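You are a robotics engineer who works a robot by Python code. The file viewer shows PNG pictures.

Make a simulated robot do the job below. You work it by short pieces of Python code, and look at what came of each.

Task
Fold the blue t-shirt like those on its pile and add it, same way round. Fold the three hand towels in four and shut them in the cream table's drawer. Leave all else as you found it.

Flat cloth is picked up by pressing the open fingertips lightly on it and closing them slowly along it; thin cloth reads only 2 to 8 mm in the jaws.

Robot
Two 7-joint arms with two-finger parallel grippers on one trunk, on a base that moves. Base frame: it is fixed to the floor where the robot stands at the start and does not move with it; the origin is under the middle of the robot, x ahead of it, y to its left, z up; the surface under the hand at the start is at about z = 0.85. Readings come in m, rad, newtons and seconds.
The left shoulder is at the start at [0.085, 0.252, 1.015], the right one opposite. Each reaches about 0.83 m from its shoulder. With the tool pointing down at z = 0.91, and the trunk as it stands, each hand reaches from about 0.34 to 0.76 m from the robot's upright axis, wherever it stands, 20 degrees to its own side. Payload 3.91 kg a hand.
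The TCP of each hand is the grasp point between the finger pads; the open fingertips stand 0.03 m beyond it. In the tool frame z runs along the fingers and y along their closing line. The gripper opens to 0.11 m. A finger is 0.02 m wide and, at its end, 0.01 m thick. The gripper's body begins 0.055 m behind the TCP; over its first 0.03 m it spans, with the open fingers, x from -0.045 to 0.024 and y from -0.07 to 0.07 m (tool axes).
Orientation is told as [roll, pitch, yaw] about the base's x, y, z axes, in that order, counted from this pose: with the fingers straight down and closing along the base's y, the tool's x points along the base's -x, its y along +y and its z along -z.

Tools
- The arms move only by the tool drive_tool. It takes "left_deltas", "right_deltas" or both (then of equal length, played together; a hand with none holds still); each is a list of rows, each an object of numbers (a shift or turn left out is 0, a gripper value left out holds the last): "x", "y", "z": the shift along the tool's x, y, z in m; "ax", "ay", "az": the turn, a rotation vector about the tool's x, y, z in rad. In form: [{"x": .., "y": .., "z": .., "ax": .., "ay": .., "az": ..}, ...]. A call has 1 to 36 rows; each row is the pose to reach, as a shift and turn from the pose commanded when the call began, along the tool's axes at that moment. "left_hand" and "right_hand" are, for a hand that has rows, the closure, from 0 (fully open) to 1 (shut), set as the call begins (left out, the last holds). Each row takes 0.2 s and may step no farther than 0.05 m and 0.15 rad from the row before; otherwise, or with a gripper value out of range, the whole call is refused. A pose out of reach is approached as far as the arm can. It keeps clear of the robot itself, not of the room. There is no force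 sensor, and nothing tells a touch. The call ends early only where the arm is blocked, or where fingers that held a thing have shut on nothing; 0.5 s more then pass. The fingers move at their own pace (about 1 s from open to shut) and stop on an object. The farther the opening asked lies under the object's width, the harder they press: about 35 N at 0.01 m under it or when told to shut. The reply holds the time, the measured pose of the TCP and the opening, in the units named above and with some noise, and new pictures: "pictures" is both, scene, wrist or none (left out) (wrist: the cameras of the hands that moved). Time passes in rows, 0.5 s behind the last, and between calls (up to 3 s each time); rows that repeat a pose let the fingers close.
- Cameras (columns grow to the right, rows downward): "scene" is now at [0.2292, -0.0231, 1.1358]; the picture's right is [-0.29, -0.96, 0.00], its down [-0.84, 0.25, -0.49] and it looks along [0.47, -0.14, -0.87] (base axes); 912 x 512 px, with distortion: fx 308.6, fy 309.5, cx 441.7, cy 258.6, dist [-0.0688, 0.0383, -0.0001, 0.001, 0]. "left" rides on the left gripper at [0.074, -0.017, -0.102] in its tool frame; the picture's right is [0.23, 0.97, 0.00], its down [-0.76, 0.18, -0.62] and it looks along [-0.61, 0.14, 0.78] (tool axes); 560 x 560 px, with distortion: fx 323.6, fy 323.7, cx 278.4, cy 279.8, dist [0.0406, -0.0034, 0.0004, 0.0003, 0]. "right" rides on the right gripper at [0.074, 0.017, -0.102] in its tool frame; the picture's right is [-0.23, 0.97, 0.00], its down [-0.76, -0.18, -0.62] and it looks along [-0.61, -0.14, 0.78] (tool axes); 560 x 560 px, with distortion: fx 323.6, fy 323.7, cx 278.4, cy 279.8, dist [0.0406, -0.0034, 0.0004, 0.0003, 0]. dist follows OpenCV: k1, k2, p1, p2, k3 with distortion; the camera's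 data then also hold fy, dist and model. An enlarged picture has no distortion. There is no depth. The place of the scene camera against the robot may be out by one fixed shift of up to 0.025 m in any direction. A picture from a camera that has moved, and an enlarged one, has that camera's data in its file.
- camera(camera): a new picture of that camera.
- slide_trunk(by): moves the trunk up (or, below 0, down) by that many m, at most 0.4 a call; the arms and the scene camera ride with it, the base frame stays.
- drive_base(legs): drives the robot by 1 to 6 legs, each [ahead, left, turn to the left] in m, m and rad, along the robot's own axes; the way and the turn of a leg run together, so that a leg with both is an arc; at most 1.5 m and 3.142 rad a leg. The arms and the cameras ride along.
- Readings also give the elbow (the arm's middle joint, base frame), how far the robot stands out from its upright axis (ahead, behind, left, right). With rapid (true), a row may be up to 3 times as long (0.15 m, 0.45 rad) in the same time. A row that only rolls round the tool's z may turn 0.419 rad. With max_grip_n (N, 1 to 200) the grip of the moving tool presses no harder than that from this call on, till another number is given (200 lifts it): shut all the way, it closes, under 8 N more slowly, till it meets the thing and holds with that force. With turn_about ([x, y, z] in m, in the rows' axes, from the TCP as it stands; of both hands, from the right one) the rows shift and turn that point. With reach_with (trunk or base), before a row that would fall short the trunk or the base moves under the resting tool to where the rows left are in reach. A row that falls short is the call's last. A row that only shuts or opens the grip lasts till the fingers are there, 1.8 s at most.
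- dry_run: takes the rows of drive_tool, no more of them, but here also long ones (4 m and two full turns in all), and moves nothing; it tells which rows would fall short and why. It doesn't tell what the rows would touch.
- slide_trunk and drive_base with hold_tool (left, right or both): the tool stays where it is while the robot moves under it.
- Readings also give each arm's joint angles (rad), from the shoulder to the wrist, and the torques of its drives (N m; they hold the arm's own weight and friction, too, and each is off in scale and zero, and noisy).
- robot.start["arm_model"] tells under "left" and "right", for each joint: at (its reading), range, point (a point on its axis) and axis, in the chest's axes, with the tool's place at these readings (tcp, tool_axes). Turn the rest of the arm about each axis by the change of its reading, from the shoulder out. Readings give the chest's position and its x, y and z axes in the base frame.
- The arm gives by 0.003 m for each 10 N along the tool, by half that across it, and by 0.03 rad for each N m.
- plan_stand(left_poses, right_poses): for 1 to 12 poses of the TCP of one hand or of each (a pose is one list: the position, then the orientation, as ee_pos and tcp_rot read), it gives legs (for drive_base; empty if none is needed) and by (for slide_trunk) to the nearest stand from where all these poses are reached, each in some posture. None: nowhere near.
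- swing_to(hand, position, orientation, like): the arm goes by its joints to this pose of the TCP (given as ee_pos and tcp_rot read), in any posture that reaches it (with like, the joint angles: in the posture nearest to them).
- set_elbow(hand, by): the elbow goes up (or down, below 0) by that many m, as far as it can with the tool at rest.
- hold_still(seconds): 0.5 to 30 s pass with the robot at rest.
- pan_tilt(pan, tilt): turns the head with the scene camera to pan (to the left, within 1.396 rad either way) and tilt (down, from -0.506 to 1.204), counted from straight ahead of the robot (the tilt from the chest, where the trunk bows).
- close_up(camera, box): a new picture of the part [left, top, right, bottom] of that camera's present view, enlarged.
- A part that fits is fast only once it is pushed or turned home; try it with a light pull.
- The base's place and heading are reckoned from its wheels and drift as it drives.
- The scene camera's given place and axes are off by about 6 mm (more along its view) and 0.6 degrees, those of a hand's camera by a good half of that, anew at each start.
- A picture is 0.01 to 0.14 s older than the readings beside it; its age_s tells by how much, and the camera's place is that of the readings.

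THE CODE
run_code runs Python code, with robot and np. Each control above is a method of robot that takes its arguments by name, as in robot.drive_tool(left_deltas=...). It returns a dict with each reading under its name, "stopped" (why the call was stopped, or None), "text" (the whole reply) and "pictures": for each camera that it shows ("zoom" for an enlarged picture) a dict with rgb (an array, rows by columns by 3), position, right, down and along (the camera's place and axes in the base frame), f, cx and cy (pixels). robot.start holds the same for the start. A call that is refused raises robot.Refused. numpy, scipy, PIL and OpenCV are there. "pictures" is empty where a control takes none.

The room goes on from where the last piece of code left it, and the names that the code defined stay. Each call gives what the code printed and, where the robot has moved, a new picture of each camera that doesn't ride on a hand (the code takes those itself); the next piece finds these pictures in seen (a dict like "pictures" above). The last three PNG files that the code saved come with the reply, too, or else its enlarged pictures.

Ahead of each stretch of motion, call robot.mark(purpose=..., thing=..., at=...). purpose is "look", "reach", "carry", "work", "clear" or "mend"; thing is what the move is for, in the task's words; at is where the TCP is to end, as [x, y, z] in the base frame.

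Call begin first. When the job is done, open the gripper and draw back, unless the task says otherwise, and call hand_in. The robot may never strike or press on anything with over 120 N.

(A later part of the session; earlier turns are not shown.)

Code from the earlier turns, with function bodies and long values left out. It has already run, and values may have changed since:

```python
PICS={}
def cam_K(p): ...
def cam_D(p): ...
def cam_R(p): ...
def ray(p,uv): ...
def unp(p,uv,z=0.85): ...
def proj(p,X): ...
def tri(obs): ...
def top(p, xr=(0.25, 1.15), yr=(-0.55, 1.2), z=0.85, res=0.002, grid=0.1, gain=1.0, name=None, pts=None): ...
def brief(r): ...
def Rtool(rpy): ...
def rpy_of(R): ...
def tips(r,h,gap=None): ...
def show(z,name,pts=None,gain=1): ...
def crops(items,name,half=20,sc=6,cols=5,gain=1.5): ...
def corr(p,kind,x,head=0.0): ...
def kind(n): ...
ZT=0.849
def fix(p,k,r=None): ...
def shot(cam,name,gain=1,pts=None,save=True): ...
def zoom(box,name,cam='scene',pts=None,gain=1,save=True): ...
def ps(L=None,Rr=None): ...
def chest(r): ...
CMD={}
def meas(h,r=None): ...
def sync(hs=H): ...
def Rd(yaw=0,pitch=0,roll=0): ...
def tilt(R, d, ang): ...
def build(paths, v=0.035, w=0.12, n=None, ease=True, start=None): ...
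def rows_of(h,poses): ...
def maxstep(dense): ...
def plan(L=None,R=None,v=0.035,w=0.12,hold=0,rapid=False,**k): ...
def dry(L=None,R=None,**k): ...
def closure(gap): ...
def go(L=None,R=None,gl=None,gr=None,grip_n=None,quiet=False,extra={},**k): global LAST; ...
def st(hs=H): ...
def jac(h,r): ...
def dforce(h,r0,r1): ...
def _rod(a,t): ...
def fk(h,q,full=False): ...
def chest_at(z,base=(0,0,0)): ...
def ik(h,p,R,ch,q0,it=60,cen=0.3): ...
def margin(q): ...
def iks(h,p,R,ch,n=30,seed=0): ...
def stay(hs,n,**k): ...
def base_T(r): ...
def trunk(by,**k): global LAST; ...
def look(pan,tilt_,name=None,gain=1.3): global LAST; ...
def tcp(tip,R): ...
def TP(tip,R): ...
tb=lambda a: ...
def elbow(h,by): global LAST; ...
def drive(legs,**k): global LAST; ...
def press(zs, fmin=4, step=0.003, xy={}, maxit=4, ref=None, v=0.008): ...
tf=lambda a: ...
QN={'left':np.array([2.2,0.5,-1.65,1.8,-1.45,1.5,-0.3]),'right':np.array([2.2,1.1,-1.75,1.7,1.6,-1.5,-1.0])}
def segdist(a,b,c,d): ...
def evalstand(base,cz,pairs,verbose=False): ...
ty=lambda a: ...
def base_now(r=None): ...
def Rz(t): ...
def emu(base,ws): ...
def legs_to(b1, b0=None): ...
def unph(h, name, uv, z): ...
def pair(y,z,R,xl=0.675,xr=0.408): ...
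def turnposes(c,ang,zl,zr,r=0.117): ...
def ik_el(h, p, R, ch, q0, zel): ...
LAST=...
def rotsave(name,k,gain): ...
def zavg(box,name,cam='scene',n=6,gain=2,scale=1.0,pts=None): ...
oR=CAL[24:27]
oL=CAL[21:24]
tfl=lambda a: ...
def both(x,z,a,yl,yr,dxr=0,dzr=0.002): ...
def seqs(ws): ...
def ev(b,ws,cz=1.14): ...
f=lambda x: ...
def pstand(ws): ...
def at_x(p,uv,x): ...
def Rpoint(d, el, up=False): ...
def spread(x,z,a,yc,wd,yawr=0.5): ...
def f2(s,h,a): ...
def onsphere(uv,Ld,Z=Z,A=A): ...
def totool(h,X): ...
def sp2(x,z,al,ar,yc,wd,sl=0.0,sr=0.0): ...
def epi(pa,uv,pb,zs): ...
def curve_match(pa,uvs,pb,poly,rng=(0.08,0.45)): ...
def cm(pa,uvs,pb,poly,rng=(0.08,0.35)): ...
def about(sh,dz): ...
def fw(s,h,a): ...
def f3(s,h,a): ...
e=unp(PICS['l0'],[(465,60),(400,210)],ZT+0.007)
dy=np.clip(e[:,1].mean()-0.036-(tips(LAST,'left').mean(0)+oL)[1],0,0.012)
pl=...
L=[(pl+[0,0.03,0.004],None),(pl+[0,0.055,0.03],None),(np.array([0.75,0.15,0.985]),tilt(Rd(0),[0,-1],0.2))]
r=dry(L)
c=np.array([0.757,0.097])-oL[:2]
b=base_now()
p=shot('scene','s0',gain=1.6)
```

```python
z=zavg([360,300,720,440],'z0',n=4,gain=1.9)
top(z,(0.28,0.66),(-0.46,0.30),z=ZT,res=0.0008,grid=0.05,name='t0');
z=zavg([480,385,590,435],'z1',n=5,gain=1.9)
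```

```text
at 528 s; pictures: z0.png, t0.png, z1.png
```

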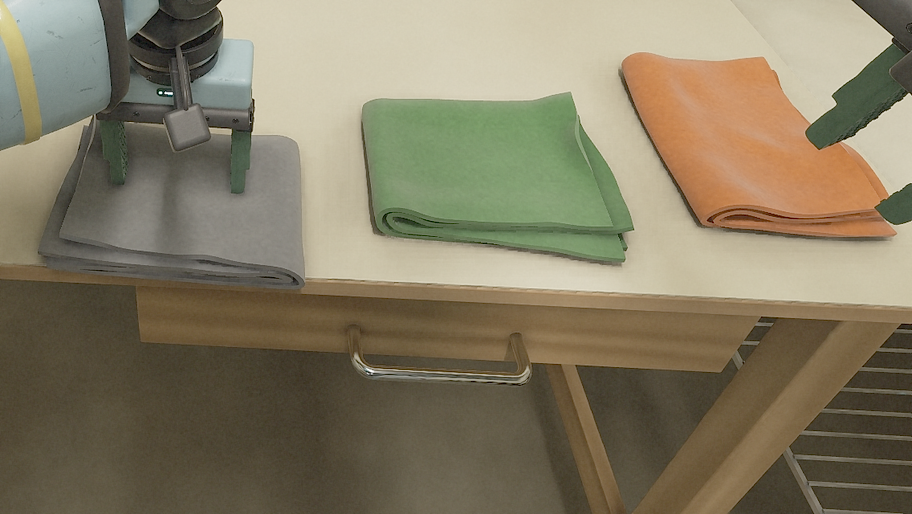

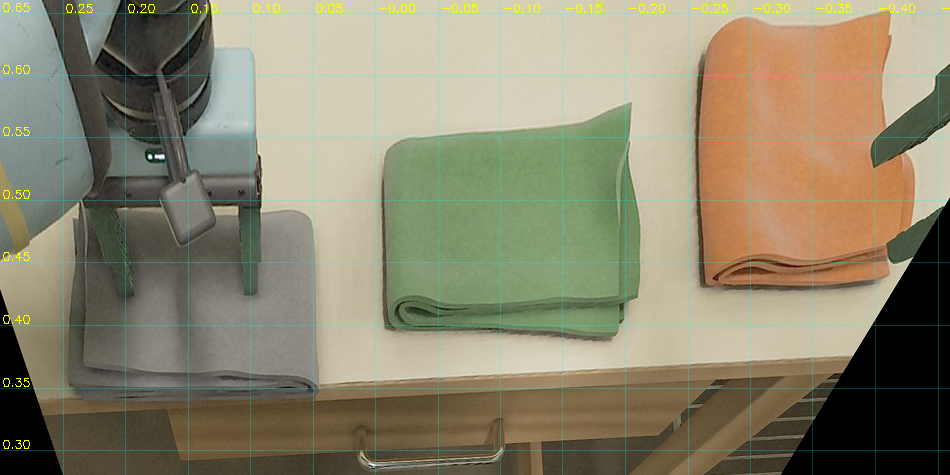

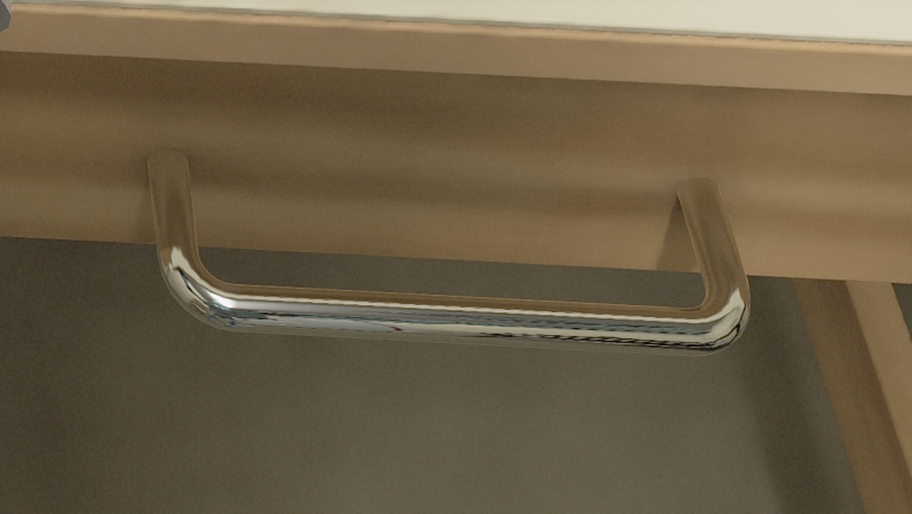

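```python
E=unp(PICS['z0'],[(10,263),(320,279),(600,290),(900,306)],ZT); k=np.polyfit(E[:,1],E[:,0],1); print(E,k)
TH=-np.arctan(k[0]); U=np.array([np.cos(TH),np.sin(TH),0]); V=np.array([-np.sin(TH),np.cos(TH),0]); E0=k[1]*U[0]; print(TH,E0)
def on_u(p,uv,s):
    o=np.array(p['position']); d=ray(p,uv)[0]; return o+d*((E0+s-o@U)/(d@U))
for s in (0.025,0.035,0.045):
    a,c=on_u(PICS['z1'],(168,160),s),on_u(PICS['z1'],(698,188),s); bar=unp(PICS['z1'],(460,322),(a[2]+c[2])/2)
    print(s,a.round(3),c.round(3),'bar',bar.round(3),(bar@U-E0).round(3),'front corners',on_u(PICS['z0'],(141,342),s).round(3),on_u(PICS['z0'],(722,371),s).round(3))
Hb=np.array([0.352,-0.055,0.762])
for yw in (0.05,0.3,0.5):
    Rk=Rz(yw)@tf(np.pi/2-0.1)
    R=[(np.array([0.25,-0.15,0.95]),Rz(yw/2+0.15)@tf(0.75)),(Hb-0.075*Rk[:,2],Rk),(Hb-0.015*Rk[:,2],Rk),(Hb-0.015*Rk[:,2]-0.15*U,Rk)]
    print(yw); dry(None,R)
```

```text
[[ 0.3413  0.2626  0.849 ]
 [ 0.3526  0.0338  0.849 ]
 [ 0.3654 -0.1668  0.849 ]
 [ 0.3753 -0.3743  0.849 ]] [-0.0543  0.3553]
0.05427042091016838 0.3548022246513631
0.025 [ 0.381 -0.003  0.747] [ 0.388 -0.136  0.746] bar [ 0.346 -0.071  0.747] -0.013 front corners [0.371 0.176 0.708] [ 0.397 -0.315  0.709]
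0.035 [ 0.391 -0.005  0.731] [ 0.398 -0.142  0.73 ] bar [ 0.356 -0.075  0.73 ] -0.004 front corners [0.381 0.178 0.69 ] [ 0.408 -0.326  0.692]
0.045 [ 0.401 -0.008  0.714] [ 0.408 -0.148  0.713] bar [ 0.365 -0.079  0.714] 0.005 front corners [0.391 0.181 0.673] [ 0.419 -0.337  0.674]
0.05
19 rows; right hand would fall short: row 7, 8, 9, 10, 11, 12, 13, 14, 15, 16, 17, 18, 19 (row 7: joint 5, 7 at its end (1 is at the shoulder); short by 0.028 m and 0.087 rad; another posture of the arm reaches the last pose; with reach_with the robot looks for a place from which the rows are in reach)
0.3
19 rows; right hand would fall short: row 7, 8, 9, 10, 11, 12, 13, 14, 15, 16, 17, 18, 19 (row 7: joint 5 at its end (1 is at the shoulder); short by 0.022 m and 0.07 rad; another posture of the arm reaches the last pose; with reach_with the robot looks for a place from which the rows are in reach)
0.5
19 rows; every row is in reach
at 528 s; pictures: scene
```

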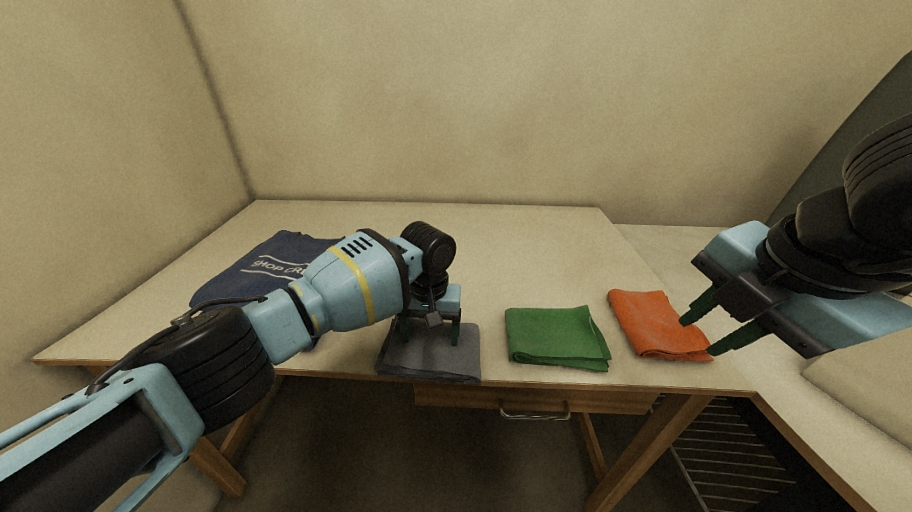

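```python
p=PICS['s0']; print('carton',unp(p,[(801,372),(850,425),(911,485)],0.82).round(3),'side table edge',unp(p,[(757,397),(850,505)],0.82).round(3))
QN['right']=np.array(LAST['right_joint angles']); QN['left']=np.array(LAST['left_joint angles'])
b=base_now(); Hb=np.array([0.335,-0.065,0.77])
for yw in (0.35,0.5):
    Rk=Rz(yw)@tf(np.pi/2-0.1)
    R=[(np.array([0.26,-0.17,1.02]),Rz(0.55)@tf(0.55)),(np.array([0.25,-0.13,0.92]),Rz(0.6)@tf(0.9)),(Hb-0.085*Rk[:,2]+[0,0,0.03],Rz(0.55)@tf(1.3)),(Hb-0.015*Rk[:,2],Rk),(Hb-0.015*Rk[:,2]-0.15*U,Rk),(Hb-0.015*Rk[:,2]-0.24*U,Rk)]
    print(yw); dry(None,R); evalstand(b,1.196,[{'right':x} for x in R],True)
print({k:v for k,v in LAST.items() if 'stand' in k})
print(robot.start['arm_model'].keys()); print(robot.start.keys())
```

```text
carton [[ 0.457 -0.587  0.82 ]
 [ 0.359 -0.569  0.82 ]
 [ 0.285 -0.555  0.82 ]] side table edge [[ 0.388 -0.465  0.82 ]
 [ 0.242 -0.456  0.82 ]]
0.35
21 rows; every row is in reach
right [ 0.26 -0.17  1.02] [ 1.93  1.16 -1.6   2.27 -1.91  1.09  2.21] el [ 0.01 -0.48  1.19] wrist in chest [ 0.33 -0.28  0.11]
right [ 0.25 -0.13  0.92] [ 1.15  1.13 -1.26  2.3  -2.69  0.77  2.41] el [-0.02 -0.48  1.08] wrist in chest [ 0.33 -0.27 -0.04]
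right [ 0.256 -0.094  0.808] [ 0.18  0.44 -0.38  1.93 -2.59  0.29  1.34] el [-0.18 -0.32  0.88] wrist in chest [ 0.37 -0.25 -0.22]
right [ 0.321 -0.07   0.771] [ 0.31  0.18 -0.38  1.56 -2.23 -0.04  0.81] el [-0.14 -0.24  0.86] wrist in chest [ 0.43 -0.2  -0.27]
right [ 0.171 -0.078  0.771] [-0.07  0.36 -0.48  1.88 -2.01 -0.25  0.58] el [-0.26 -0.3   0.89] wrist in chest [ 0.29 -0.2  -0.32]
right [ 0.081 -0.083  0.771] [-0.18  0.57 -0.69  1.97 -1.97 -0.55  0.55] el [-0.28 -0.36  0.93] wrist in chest [ 0.21 -0.21 -0.35]
0.5
21 rows; every row is in reach
right [ 0.26 -0.17  1.02] [ 1.93  1.16 -1.6   2.27 -1.91  1.09  2.21] el [ 0.01 -0.48  1.19] wrist in chest [ 0.33 -0.28  0.11]
right [ 0.25 -0.13  0.92] [ 1.15  1.13 -1.26  2.3  -2.69  0.77  2.41] el [-0.02 -0.48  1.08] wrist in chest [ 0.33 -0.27 -0.04]
right [ 0.261 -0.106  0.808] [ 0.19  0.49 -0.39  1.92 -2.57  0.27  1.36] el [-0.17 -0.34  0.89] wrist in chest [ 0.37 -0.26 -0.22]
right [ 0.322 -0.072  0.771] [ 0.45  0.43 -0.65  1.53 -2.13 -0.14  0.98] el [-0.1  -0.31  0.88] wrist in chest [ 0.45 -0.22 -0.27]
right [ 0.172 -0.08   0.771] [ 0.06  0.57 -0.64  1.87 -1.98 -0.29  0.71] el [-0.21 -0.36  0.91] wrist in chest [ 0.31 -0.23 -0.32]
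right [ 0.082 -0.085  0.771] [-0.07  0.73 -0.81  1.97 -1.96 -0.55  0.65] el [-0.24 -0.4   0.94] wrist in chest [ 0.22 -0.24 -0.35]
{'stands out': [0.67, 0.28, 0.34, 0.58]}
dict_keys(['left', 'right'])
dict_keys(['stopped', 'text', 't', 'left_ee_pos', 'left_tcp_rot', 'left_finger_gap', 'left_joint angles', 'left_joint torques', 'left_elbow', 'right_ee_pos', 'right_tcp_rot', 'right_finger_gap', 'right_joint angles', 'right_joint torques', 'right_elbow', 'trunk travel left (down, up)', 'robot x, y, heading', 'stands out', 'chest position', 'chest axes', 'head pan, tilt', 'pictures', 'arm_model'])
at 528 s; pictures: scene
```

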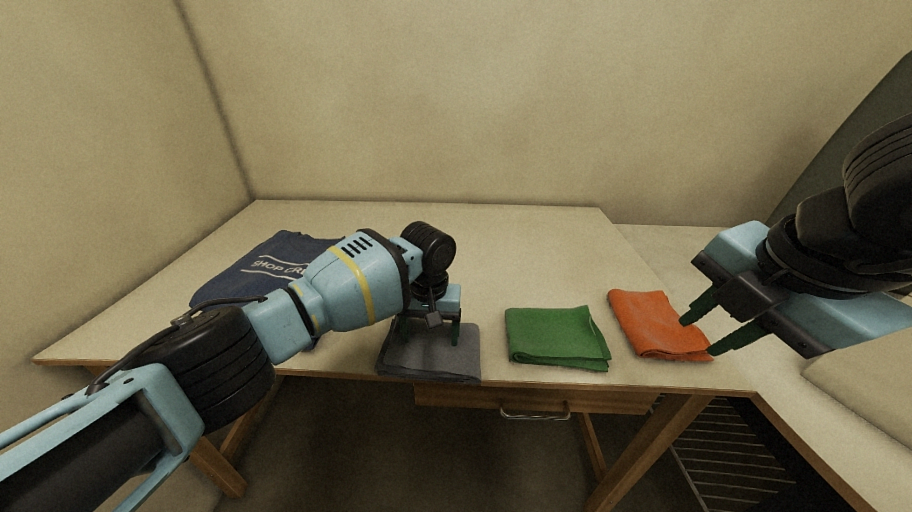

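```python
pl,RL=CMD['left']
Rk=Rz(0.4)@tf(np.pi/2-0.1)
Rs=[(np.array([0.30,-0.07,1.03]),Rz(0.6)@tf(0.5)),(np.array([0.29,-0.03,0.93]),Rz(0.7)@tf(0.85)),(np.array([0.265,-0.05,0.84]),Rz(0.65)@tf(1.2)),(Hb-0.10*Rk[:,2]+[0,0,0.0],Rk)]
dry(None,Rs); evalstand(b,1.196,[{'right':x} for x in Rs],True)
L=[(pl-0.034*U,Rz(0.054)@RL)]
r=dry(L,Rs[:1])
if 'every row' in r['text']:
    robot.mark(purpose='carry',thing='grey hand towel',at=L[0][0].round(3).tolist())
    go(L,Rs[:1],v=0.025)
    z=zavg([360,300,560,420],'z0',n=2,gain=1.9)
```

```text
16 rows; every row is in reach
right [ 0.3  -0.07  1.03] [ 1.98  0.79 -1.6   2.06 -1.87  1.17  2.32] el [ 0.11 -0.41  1.2 ] wrist in chest [ 0.37 -0.18  0.14]
right [ 0.29 -0.03  0.93] [ 1.36  0.8  -1.36  2.13 -2.56  0.92  2.34] el [ 0.07 -0.41  1.06] wrist in chest [ 0.38 -0.18 -0.01]
right [ 0.265 -0.05   0.84 ] [ 0.33  0.46 -0.49  2.02 -2.7   0.54  1.53] el [-0.13 -0.33  0.88] wrist in chest [ 0.37 -0.22 -0.17]
right [ 0.243 -0.104  0.78 ] [ 0.1   0.36 -0.39  1.79 -2.29 -0.08  0.95] el [-0.2  -0.3   0.88] wrist in chest [ 0.36 -0.24 -0.29]
7 rows; every row is in reach
left [0.3845 0.147  0.8904] err mm [1.  0.6 4. ] rot err [ 0.002 -0.002 -0.005] gap 0.0844 q [ 1.55  0.22 -1.23  1.15  1.12 -1.64  0.91] elbow [0.16 0.36 1.07]
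right [ 0.2969 -0.0687  1.0316] err mm [-3.1  1.3  1.6] rot err [-0.004  0.009 -0.004] gap 0.0284 q [ 2.08  0.79 -1.71  2.07 -1.83  1.12  2.34] elbow [ 0.1  -0.4   1.22]
t 530.2 base [-0.196, 0.0602, -0.0] chest [-0.1679, 0.063, 1.1964]
at 531 s; pictures: scene, z0.png
```

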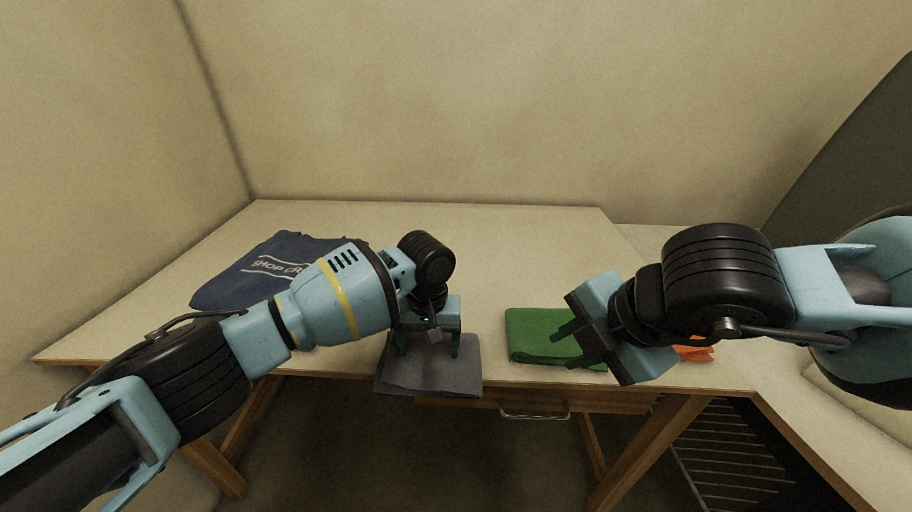

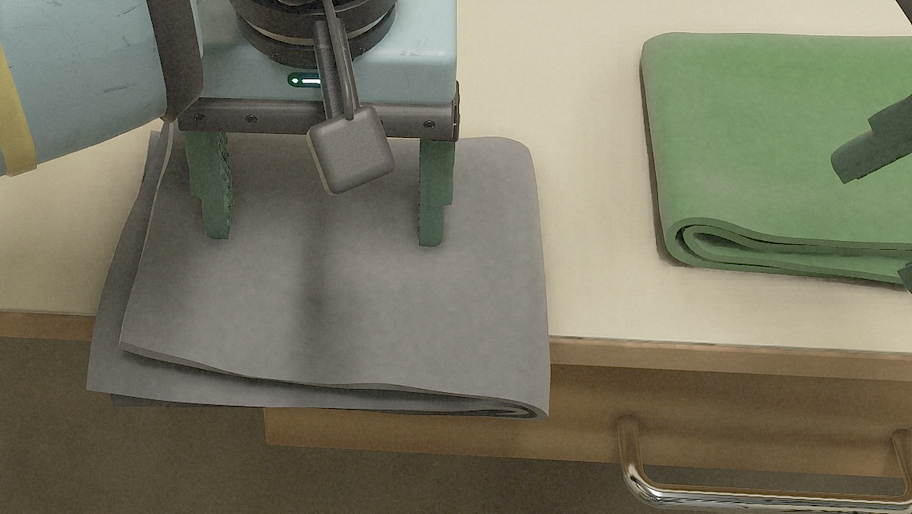

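```python
pl,RL=CMD['left']
Ls=[(pl+[-0.005,0.005,0.05],None),(np.array([0.33,0.19,1.0]),Rz(-0.5)@Rd(0.0,0,0)),(np.array([0.30,0.20,1.0]),tilt(Rd(-1.0),[1,0],0.3))]
Rs=[(np.array([0.29,-0.035,0.94]),Rz(0.7)@tf(0.82)),(np.array([0.265,-0.05,0.85]),Rz(0.65)@tf(1.17)),(Hb-0.10*Rk[:,2]+[0,0,0.005],Rk)]
r=dry(Ls,Rs)
if 'every row' in r['text']:
    robot.mark(purpose='reach',thing="cream table's drawer",at=Rs[-1][0].round(3).tolist())
    go(Ls,Rs,v=0.025,gr=0.05,grip_n=200)
    p=shot('right','r0',gain=1.7)
    z=zavg([480,385,590,435],'z2',n=2,gain=1.9)
```

```text
15 rows; every row is in reach
left [0.3005 0.201  1.003 ] err mm [0.5 1.  3. ] rot err [ 0.004  0.004 -0.004] gap 0.0847 q [ 1.75  0.62 -1.36  1.95  1.18 -1.64  0.26] elbow [0.13 0.49 1.14]
right [ 0.2386 -0.1026  0.7873] err mm [-4.8  1.1  2.3] rot err [-0.     0.005  0.   ] gap 0.0505 q [ 0.07  0.34 -0.34  1.84 -2.77 -0.03  1.4 ] elbow [-0.21 -0.29  0.88]
t 534.7 base [-0.196, 0.0602, -0.0] chest [-0.1672, 0.0629, 1.1958]
at 535 s; pictures: scene, r0.png, z2.png
```

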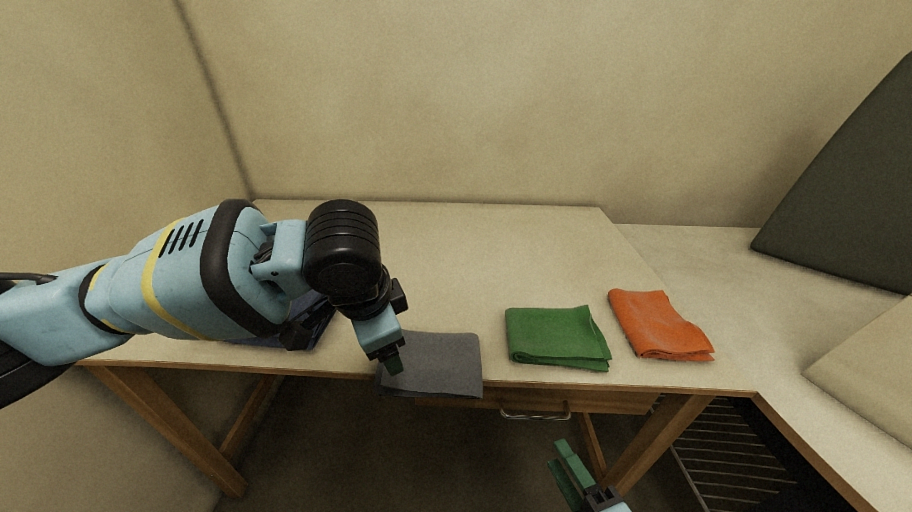

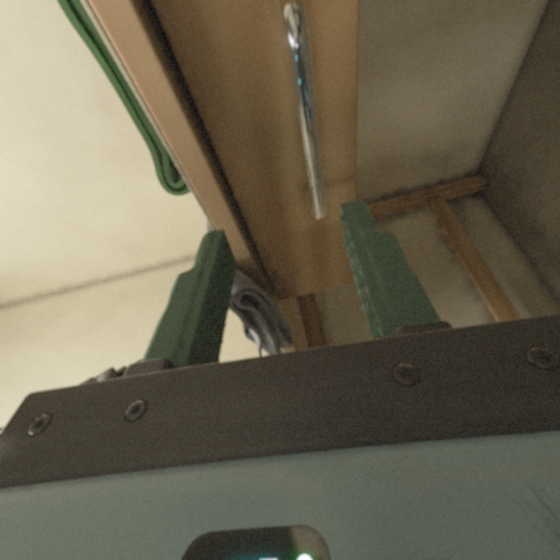

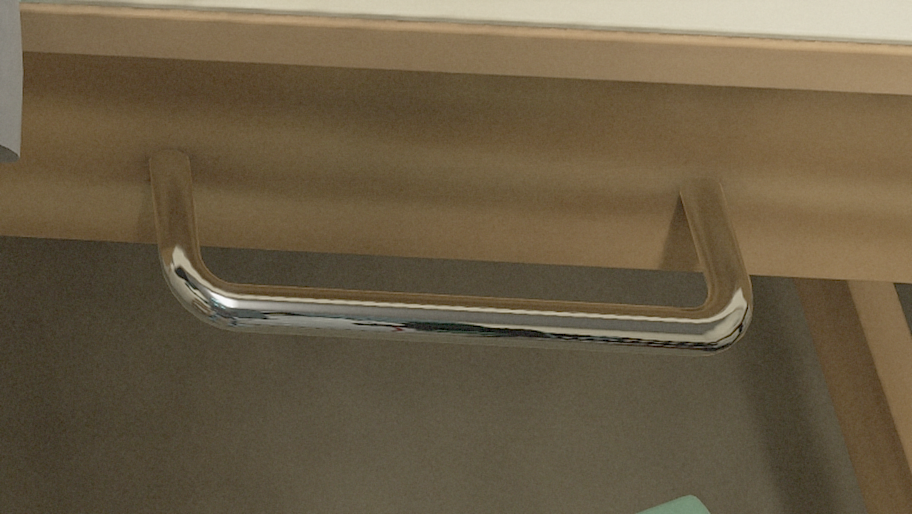

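```python
cm(PICS['r0'],[(299,60),(306,110),(313,160),(319,200)],PICS['z2'],[(100,302),(230,309),(700,333),(800,338)],rng=(0.1,0.4))
print('front bottom edge'); cm(PICS['r0'],[(358,20),(357,100),(356,180)],PICS['z2'],[(0,237),(450,258),(911,281)],rng=(0.1,0.45))
print('front corner',tri([(PICS['r0'],(355,283)),(PICS['z0'],(267,444))]))
print('grey',E0)
zoom([230,0,390,240],'r1',cam='right',gain=1.8)
```

```text
(299, 60) [ 0.344 -0.118  0.755] [0.0576 0.0188 0.0945] [673. 333.] 2.6
(306, 110) [ 0.343 -0.093  0.755] [0.0341 0.0186 0.1033] [565. 327.] 2.6
(313, 160) [ 0.342 -0.06   0.754] [0.0029 0.0184 0.1149] [422. 320.] 1.7
(319, 200) [ 0.341 -0.023  0.752] [-0.031   0.0184  0.1285] [266. 310.] 0.5
front bottom edge
(358, 20) [ 0.383 -0.109  0.715] [0.0641 0.0548 0.1374] [568. 263.] 1.4
(357, 100) [ 0.381 -0.064  0.714] [0.0223 0.0542 0.1532] [393. 253.] 2.2
(356, 180) [0.377 0.004 0.713] [-0.0423  0.0527  0.176 ] [127. 242.] 0.6
front corner (array([0.3681, 0.1759, 0.7118]), [0.0008083542634064884, 0.0008083542634063242])
grey 0.3548022246513631
at 535 s; pictures: r1.png
```

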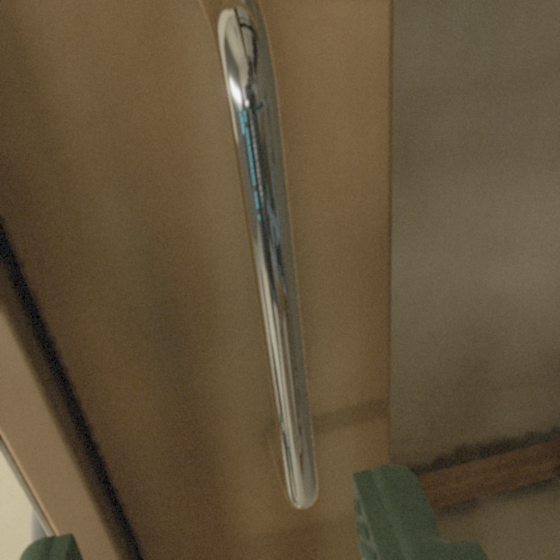

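```python
Hb=np.array([0.3425,-0.068,0.754])-oR
Rk=Rz(0.33)@tf(np.pi/2-0.08)
g=Hb-0.009*Rk[:,2]+[0.003,0,-0.002]
R=[(g-0.05*Rk[:,2],Rk),(g,Rk)]
r=dry(None,R+[(g-0.29*U,Rk)])
r=dry(None,R)
if 'every row' in r['text']:
    robot.mark(purpose='reach',thing="cream table's drawer",at=g.round(3).tolist())
    go(None,R,v=0.022,gr=0.04)
    shot('right','r0',gain=1.7)
    zavg([480,385,620,465],'z2',n=2,gain=1.9)
```

```text
19 rows; every row is in reach
6 rows; every row is in reach
right [ 0.334  -0.0718  0.7571] err mm [-4.4  0.9  1.1] rot err [-0.001  0.009 -0.002] gap 0.0406 q [ 0.36  0.19 -0.41  1.46 -2.4  -0.11  1.02] elbow [-0.12 -0.24  0.86]
t 536.5 base [-0.196, 0.0602, -0.0] chest [-0.1673, 0.0629, 1.196]
at 537 s; pictures: scene, r0.png, z2.png
```

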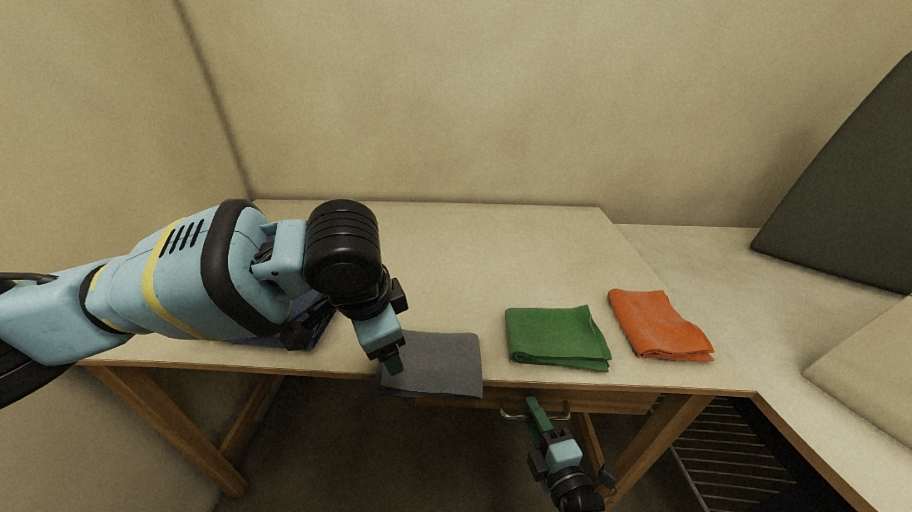

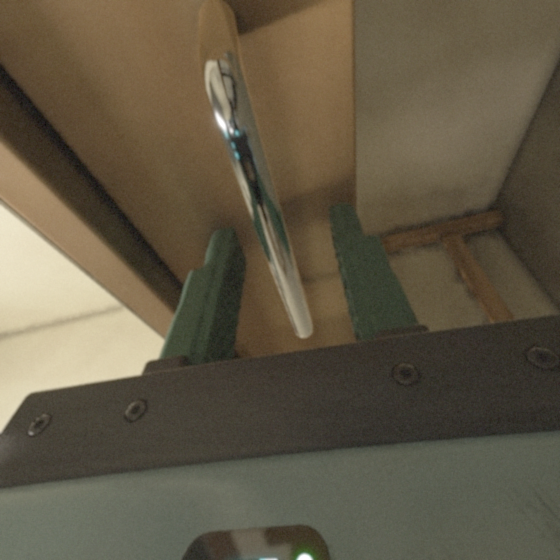

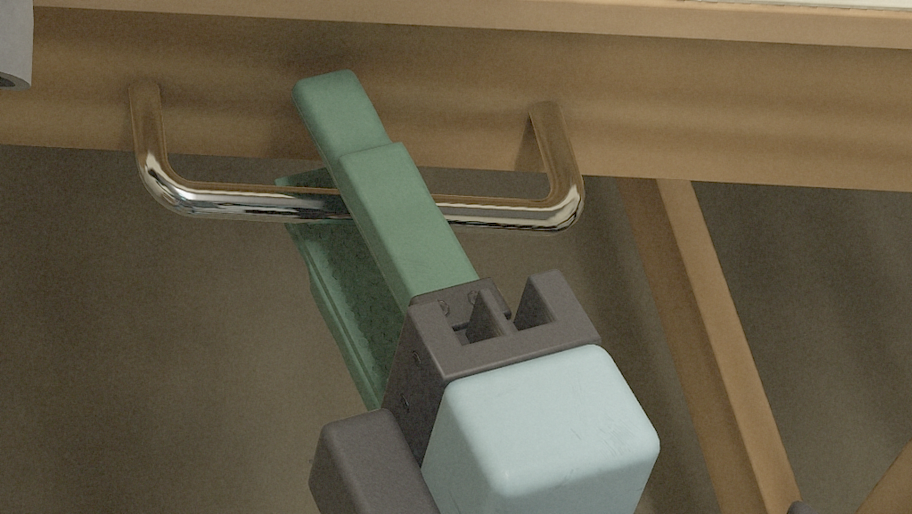

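```python
g=CMD['right'][0]+0.004*U
robot.mark(purpose='work',thing="cream table's drawer",at=(g-0.15*U).round(3).tolist())
go(None,[(g,None)],n=1,hold=2,gr=0.0,ease=False)
r0=LAST
go(None,[(g-0.15*U,None)],v=0.02)
print(dforce('right',r0,LAST))
shot('scene','s0',gain=1.8);
```

```text
right [ 0.3377 -0.0714  0.7572] err mm [-4.7  1.   1.2] rot err [ 0.004  0.009 -0.004] gap 0.0099 q [ 0.38  0.19 -0.42  1.45 -2.4  -0.12  1.02] elbow [-0.12 -0.24  0.86]
t 537.2 base [-0.196, 0.0602, -0.0] chest [-0.1673, 0.0628, 1.196]
right [ 0.1929 -0.0775  0.7575] err mm [0.3 3.1 1.5] rot err [0.005 0.011 0.001] gap 0.0096 q [-0.03  0.28 -0.41  1.79 -2.36 -0.21  0.9 ] elbow [-0.25 -0.27  0.88]
t 539.5 base [-0.196, 0.0602, -0.0] chest [-0.1664, 0.0635, 1.1958]
[26.9921 10.3632 -9.0041]
at 540 s; pictures: scene, s0.png
```

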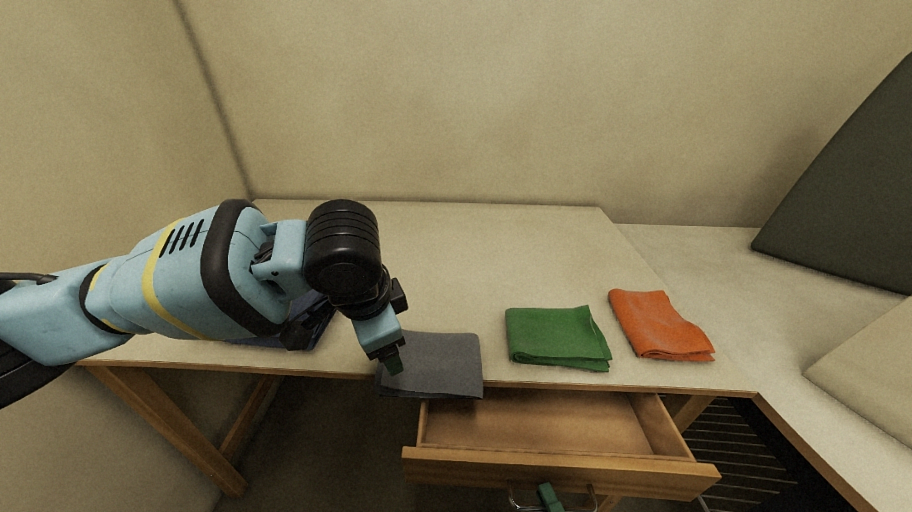

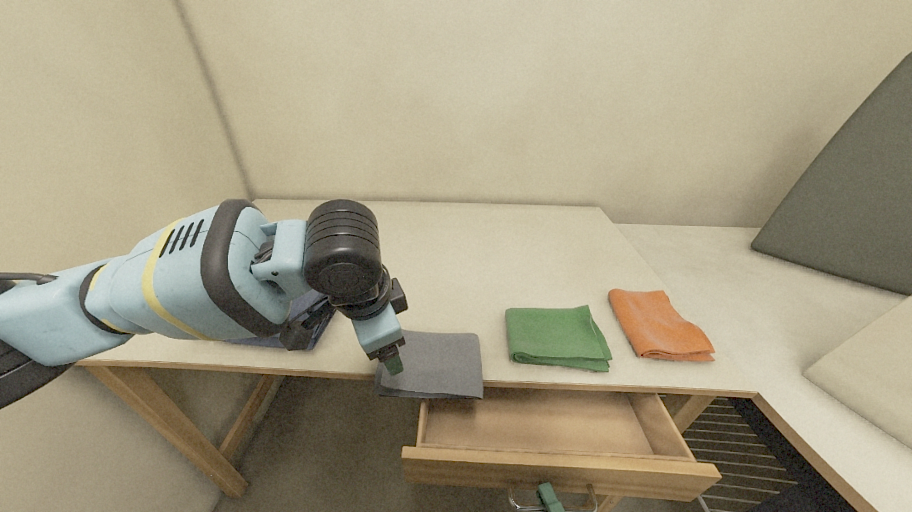

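```python
robot.mark(purpose='look',thing="cream table's drawer",at=CMD['right'][0].round(3).tolist())
look(-0.1,0.9,'s0')
z=zavg([300,230,700,460],'z0',n=3,gain=2.0)
```

```text
at 541 s; pictures: scene, s0.png, z0.png
```

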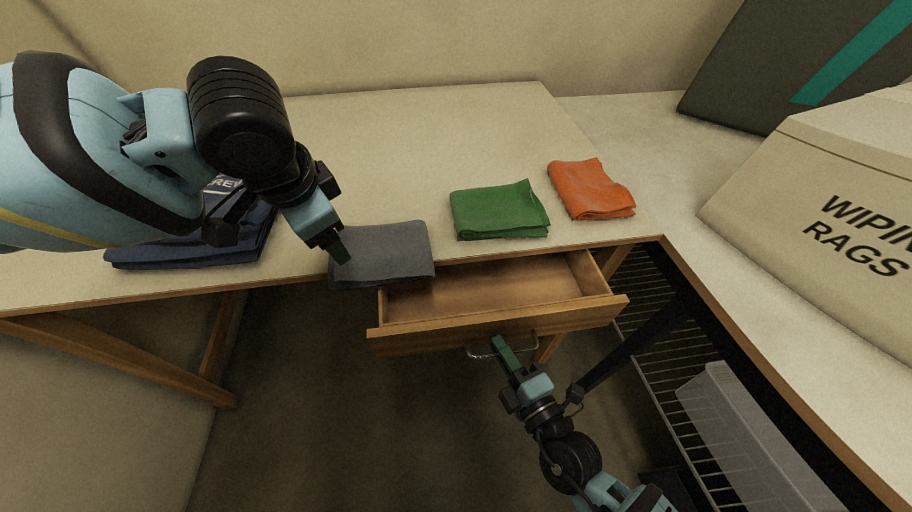

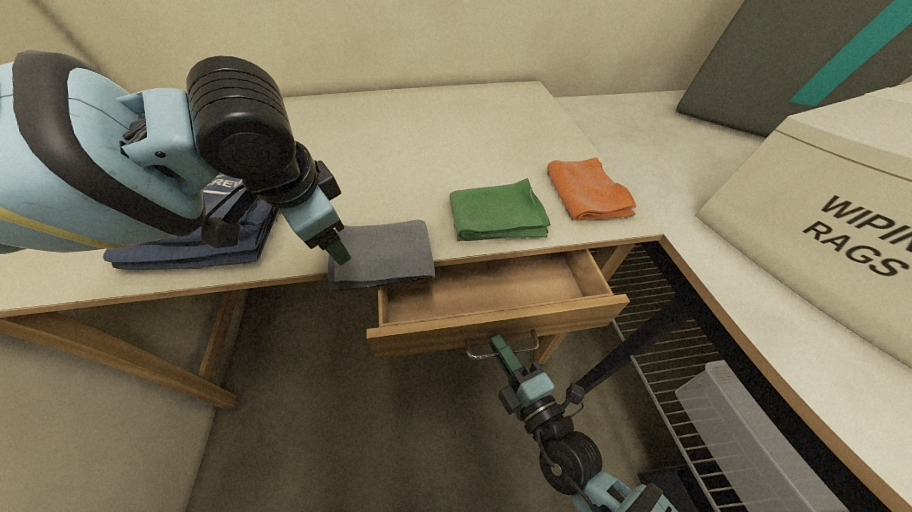

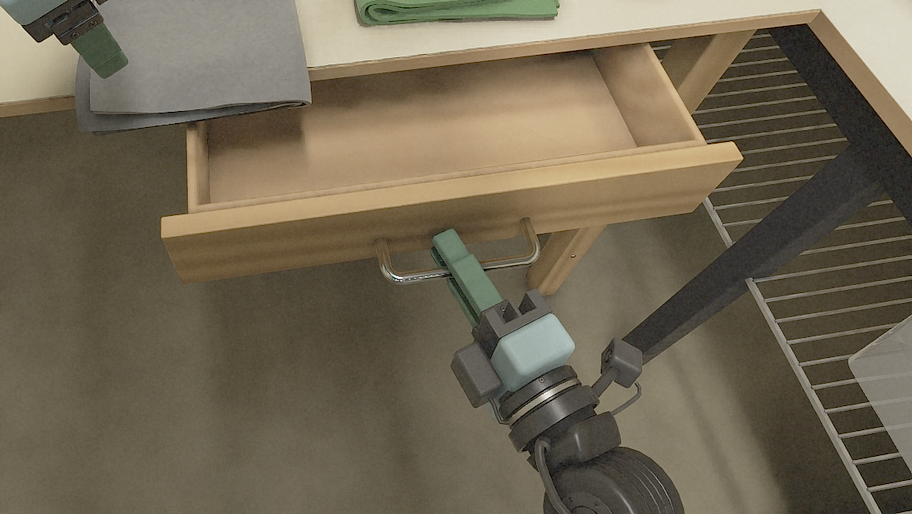

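```python
Z=PICS['z0']
def uvz(X): X=np.atleast_2d(X); return np.c_[X@U-E0,X@V,X[:,2]].round(4)
sf=(np.array([0.381,-0.064,0])@U-E0)-0.145; print('front s',sf)
tl,tr_=on_u(Z,(162,237),sf),on_u(Z,(743,157),sf); print('front top',uvz([tl,tr_]),'bottom',uvz([on_u(Z,(183,282),sf),on_u(Z,(694,211),sf)]))
zt=(tl[2]+tr_[2])/2
print('front back edge',uvz(unp(Z,[(161,218),(733,142)],zt)))
for zw in (zt-0.003,zt-0.01):
    print('walls top',uvz(unp(Z,[(187,208),(196,205),(187,130),(196,130),(694,139),(705,141),(643,45)],zw)))
for zf in (0.72,0.73,0.74): print('floor',uvz(unp(Z,[(210,200),(206,125),(637,146),(593,52)],zf)))
g=CMD['right'][0]
robot.mark(purpose='work',thing="cream table's drawer",at=(g-0.13*U).round(3).tolist())
go(None,[(g-0.08*U,None)],v=0.018)
```

```text
front s -0.12283476473837232
front top [[-0.1228  0.1559  0.8135]
 [-0.1228 -0.3317  0.8151]] bottom [[-0.1228  0.1555  0.7161]
 [-0.1228 -0.3355  0.7112]]
front back edge [[-0.1069  0.1566  0.8143]
 [-0.1073 -0.3317  0.8143]]
walls top [[-0.0997  0.1364  0.8113]
 [-0.0981  0.1291  0.8113]
 [-0.0246  0.1349  0.8113]
 [-0.0257  0.1271  0.8113]
 [-0.098  -0.3019  0.8113]
 [-0.1013 -0.3104  0.8113]
 [ 0.0093 -0.3044  0.8113]]
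walls top [[-0.0961  0.1374  0.8043]
 [-0.0944  0.1301  0.8043]
 [-0.0199  0.1359  0.8043]
 [-0.0211  0.128   0.8043]
 [-0.0944 -0.307   0.8043]
 [-0.0977 -0.3156  0.8043]
 [ 0.0145 -0.3095  0.8043]]
floor [[-0.0473  0.1278  0.72  ]
 [ 0.0396  0.1284  0.72  ]
 [-0.05   -0.3066  0.72  ]
 [ 0.0748 -0.3105  0.72  ]]
floor [[-0.0526  0.1267  0.73  ]
 [ 0.0329  0.1273  0.73  ]
 [-0.0552 -0.3004  0.73  ]
 [ 0.0675 -0.3042  0.73  ]]
floor [[-0.0578  0.1256  0.74  ]
 [ 0.0262  0.1262  0.74  ]
 [-0.0604 -0.2941  0.74  ]
 [ 0.0602 -0.2979  0.74  ]]
right [ 0.1128 -0.0812  0.7575] err mm [0.1 3.7 1.5] rot err [0.006 0.011 0.005] gap 0.0096 q [-0.22  0.35 -0.45  1.89 -2.42 -0.34  0.92] elbow [-0.3  -0.29  0.91]
t 542.4 base [-0.196, 0.0602, -0.0] chest [-0.1661, 0.0637, 1.1954]
at 542 s; pictures: scene
```

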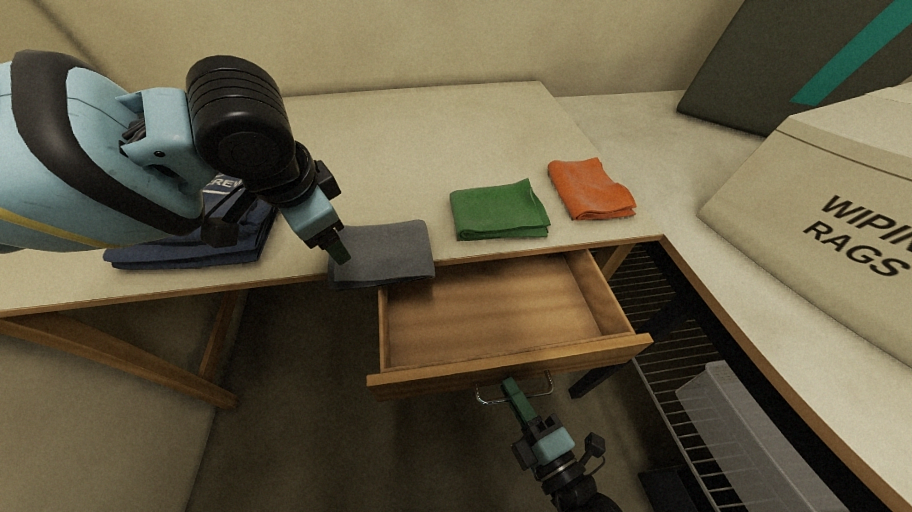

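```python
g=CMD['right'][0]
robot.mark(purpose='work',thing="cream table's drawer",at=(g-0.06*U).round(3).tolist())
r0=LAST
go(None,[(g-0.03*U,None)],v=0.012,ease=False)
if abs(LAST['right_ee_pos'][0]-CMD['right'][0][0])<0.004 and not LAST['stopped']:
    go(None,[(g-0.06*U,None)],v=0.012,ease=False)
print(dforce('right',r0,LAST))
z=zavg([320,230,720,460],'z0',n=3,gain=2.0)
```

```text
right [ 0.0819 -0.0827  0.7575] err mm [-0.9  3.8  1.5] rot err [0.006 0.011 0.007] gap 0.0096 q [-0.29  0.38 -0.47  1.91 -2.43 -0.41  0.92] elbow [-0.32 -0.3   0.92]
t 543.4 base [-0.196, 0.0602, -0.0] chest [-0.1663, 0.0637, 1.1954]
right [ 0.0523 -0.0842  0.7577] err mm [-0.5  4.   1.7] rot err [0.003 0.015 0.003] gap 0.0096 q [-0.35  0.41 -0.5   1.92 -2.44 -0.48  0.91] elbow [-0.33 -0.31  0.94]
t 544.4 base [-0.196, 0.0602, -0.0] chest [-0.1663, 0.0636, 1.1954]
[ 5.5222  0.1636 -1.2404]
at 544 s; pictures: scene, z0.png
```

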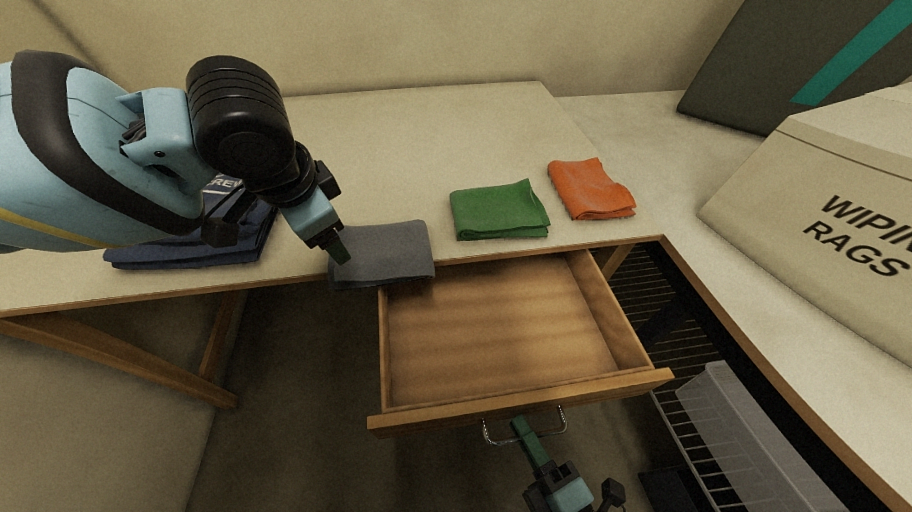

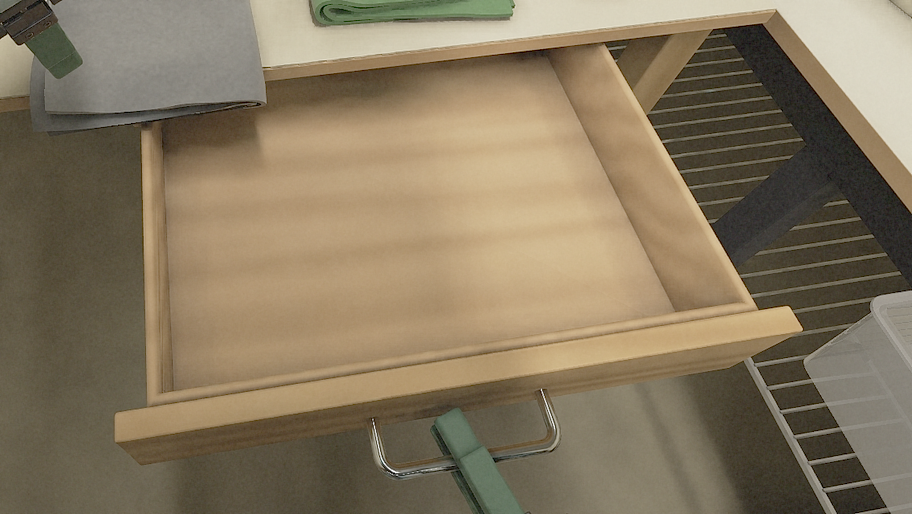

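```python
Z=PICS['z0']; sf=-0.1228-0.1405
print('front',uvz([on_u(Z,(115,443),sf),on_u(Z,(802,330),sf)]),'inner corners',uvz(unp(Z,[(160,393),(742,303),(152,130),(602,45)],0.807)))
print('floor',uvz(unp(Z,[(173,385),(162,130),(675,311),(548,52)],0.725)))
print('grey',uvz(unp(Z,[(33,131),(150,120),(266,103)],0.858)),uvz(unp(Z,[(45,112),(150,108),(264,100)],0.868)))
def W(s,vv,z): return (E0+s)*U+vv*V+[0,0,z]
def RLd(d): return Rz(TH)@tfl(np.pi/2-d)
def RRd(d): return Rz(TH)@tf(np.pi/2-d)
QN['right']=np.array(LAST['right_joint angles']); QN['left']=np.array(LAST['left_joint angles'])
pr,RR=CMD['right']
Rs=[(pr-0.035*RR[:,2],RR),(np.array([0.035,-0.09,0.87]),Rz(0.25)@tf(1.45)),(np.array([0.22,-0.07,0.96]),Rz(0.0)@tf(1.25)),(np.array([0.38,-0.08,0.98]),tilt(Rd(0.8),[1,0],0.6)),(np.array([0.47,-0.105,0.94]),Rd(TH))]
dry(None,Rs); evalstand(b,1.196,[{'right':x} for x in Rs],True)
Ls=[TP(W(-0.06,0.112,0.856)-oL,RLd(0.5)),TP(W(-0.012,0.112,0.854)-oL,RLd(0.5)),TP(W(-0.08,0.04,0.885)-oL,RLd(0.8)),TP(W(-0.06,0.0,0.825)-oL,RLd(1.1)),TP(W(-0.125,0.0,0.745)-oL,RLd(1.3))]
dry(Ls); evalstand(b,1.196,[{'left':x} for x in Ls],True);
```

```text
front [[-0.2633  0.1594  0.7988]
 [-0.2633 -0.343   0.799 ]] inner corners [[-0.2387  0.1274  0.807 ]
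 [-0.2402 -0.3045  0.807 ]
 [-0.0229  0.1265  0.807 ]
 [ 0.012  -0.3111  0.807 ]]
floor [[-0.215   0.1274  0.725 ]
 [ 0.0301  0.1268  0.725 ]
 [-0.2191 -0.3031  0.725 ]
 [ 0.0712 -0.3072  0.725 ]]
grey [[-0.044   0.2134  0.858 ]
 [-0.047   0.1213  0.858 ]
 [-0.044   0.0269  0.858 ]] [[-0.0341  0.2021  0.868 ]
 [-0.0423  0.1197  0.868 ]
 [-0.0478  0.0288  0.868 ]]
29 rows; right hand would fall short: row 5, 6, 7, 8, 9, 10, 11, 12, 13, 14, 15, 16, 17, 18, 19, 20, 21, 22, 23, 24, 25, 26, 27, 28, 29 (row 5: the arm would meet the robot's body; short by 0.037 m and 0.035 rad; another posture of the arm reaches the last pose; with reach_with the robot looks for a place from which the rows are in reach)
right [ 0.02  -0.099  0.759] [-0.31  0.61 -0.71  1.92 -2.18 -0.72  0.72] el [-0.31 -0.37  0.95] wrist in chest [ 0.16 -0.22 -0.39]
right [ 0.035 -0.09   0.87 ] [-0.5   0.53 -0.57  2.36 -1.78 -0.53  0.16] el [-0.36 -0.35  0.98] wrist in chest [ 0.13 -0.2  -0.28]
right [ 0.22 -0.07  0.96] [ 0.24  0.18 -0.61  2.43 -0.62 -1.17 -0.98] el [-0.16 -0.24  0.86] wrist in chest [ 0.26 -0.13 -0.09]
right [ 0.38 -0.08  0.98] [ 0.93 -0.14 -0.21  1.82 -0.15 -1.82 -0.62] el [ 0.05 -0.14  0.93] wrist in chest [ 0.43 -0.14  0.1 ]
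right [ 0.47  -0.105  0.94 ] [ 1.54 -0.17  0.11  0.62 -0.17 -1.79  0.03] el [ 0.17 -0.14  1.09] wrist in chest [ 0.62 -0.17  0.16]
20 rows; every row is in reach
left [0.261 0.128 0.867] [ 1.44  0.4  -1.86  2.04 -0.09 -1.69  0.28] el [0.13 0.42 1.03] wrist in chest [ 0.33  0.06 -0.13]
left [0.309 0.131 0.865] [ 1.37  0.43 -1.7   1.91 -0.11 -1.54  0.15] el [0.11 0.42 1.02] wrist in chest [ 0.38  0.06 -0.12]
left [0.25  0.056 0.903] [ 1.42  0.22 -1.57  1.97  0.3  -1.78  0.09] el [0.14 0.36 1.03] wrist in chest [ 0.32 -0.01 -0.05]
left [0.28  0.017 0.848] [ 1.43  0.1  -1.53  1.61  0.61 -1.56 -0.02] el [0.14 0.32 1.03] wrist in chest [ 0.4  -0.05 -0.04]
left [0.22  0.014 0.77 ] [ 1.32  0.09 -1.6   1.56  0.69 -1.49  0.  ] el [0.12 0.31 1.  ] wrist in chest [ 0.4  -0.05 -0.11]
at 544 s; pictures: scene
```

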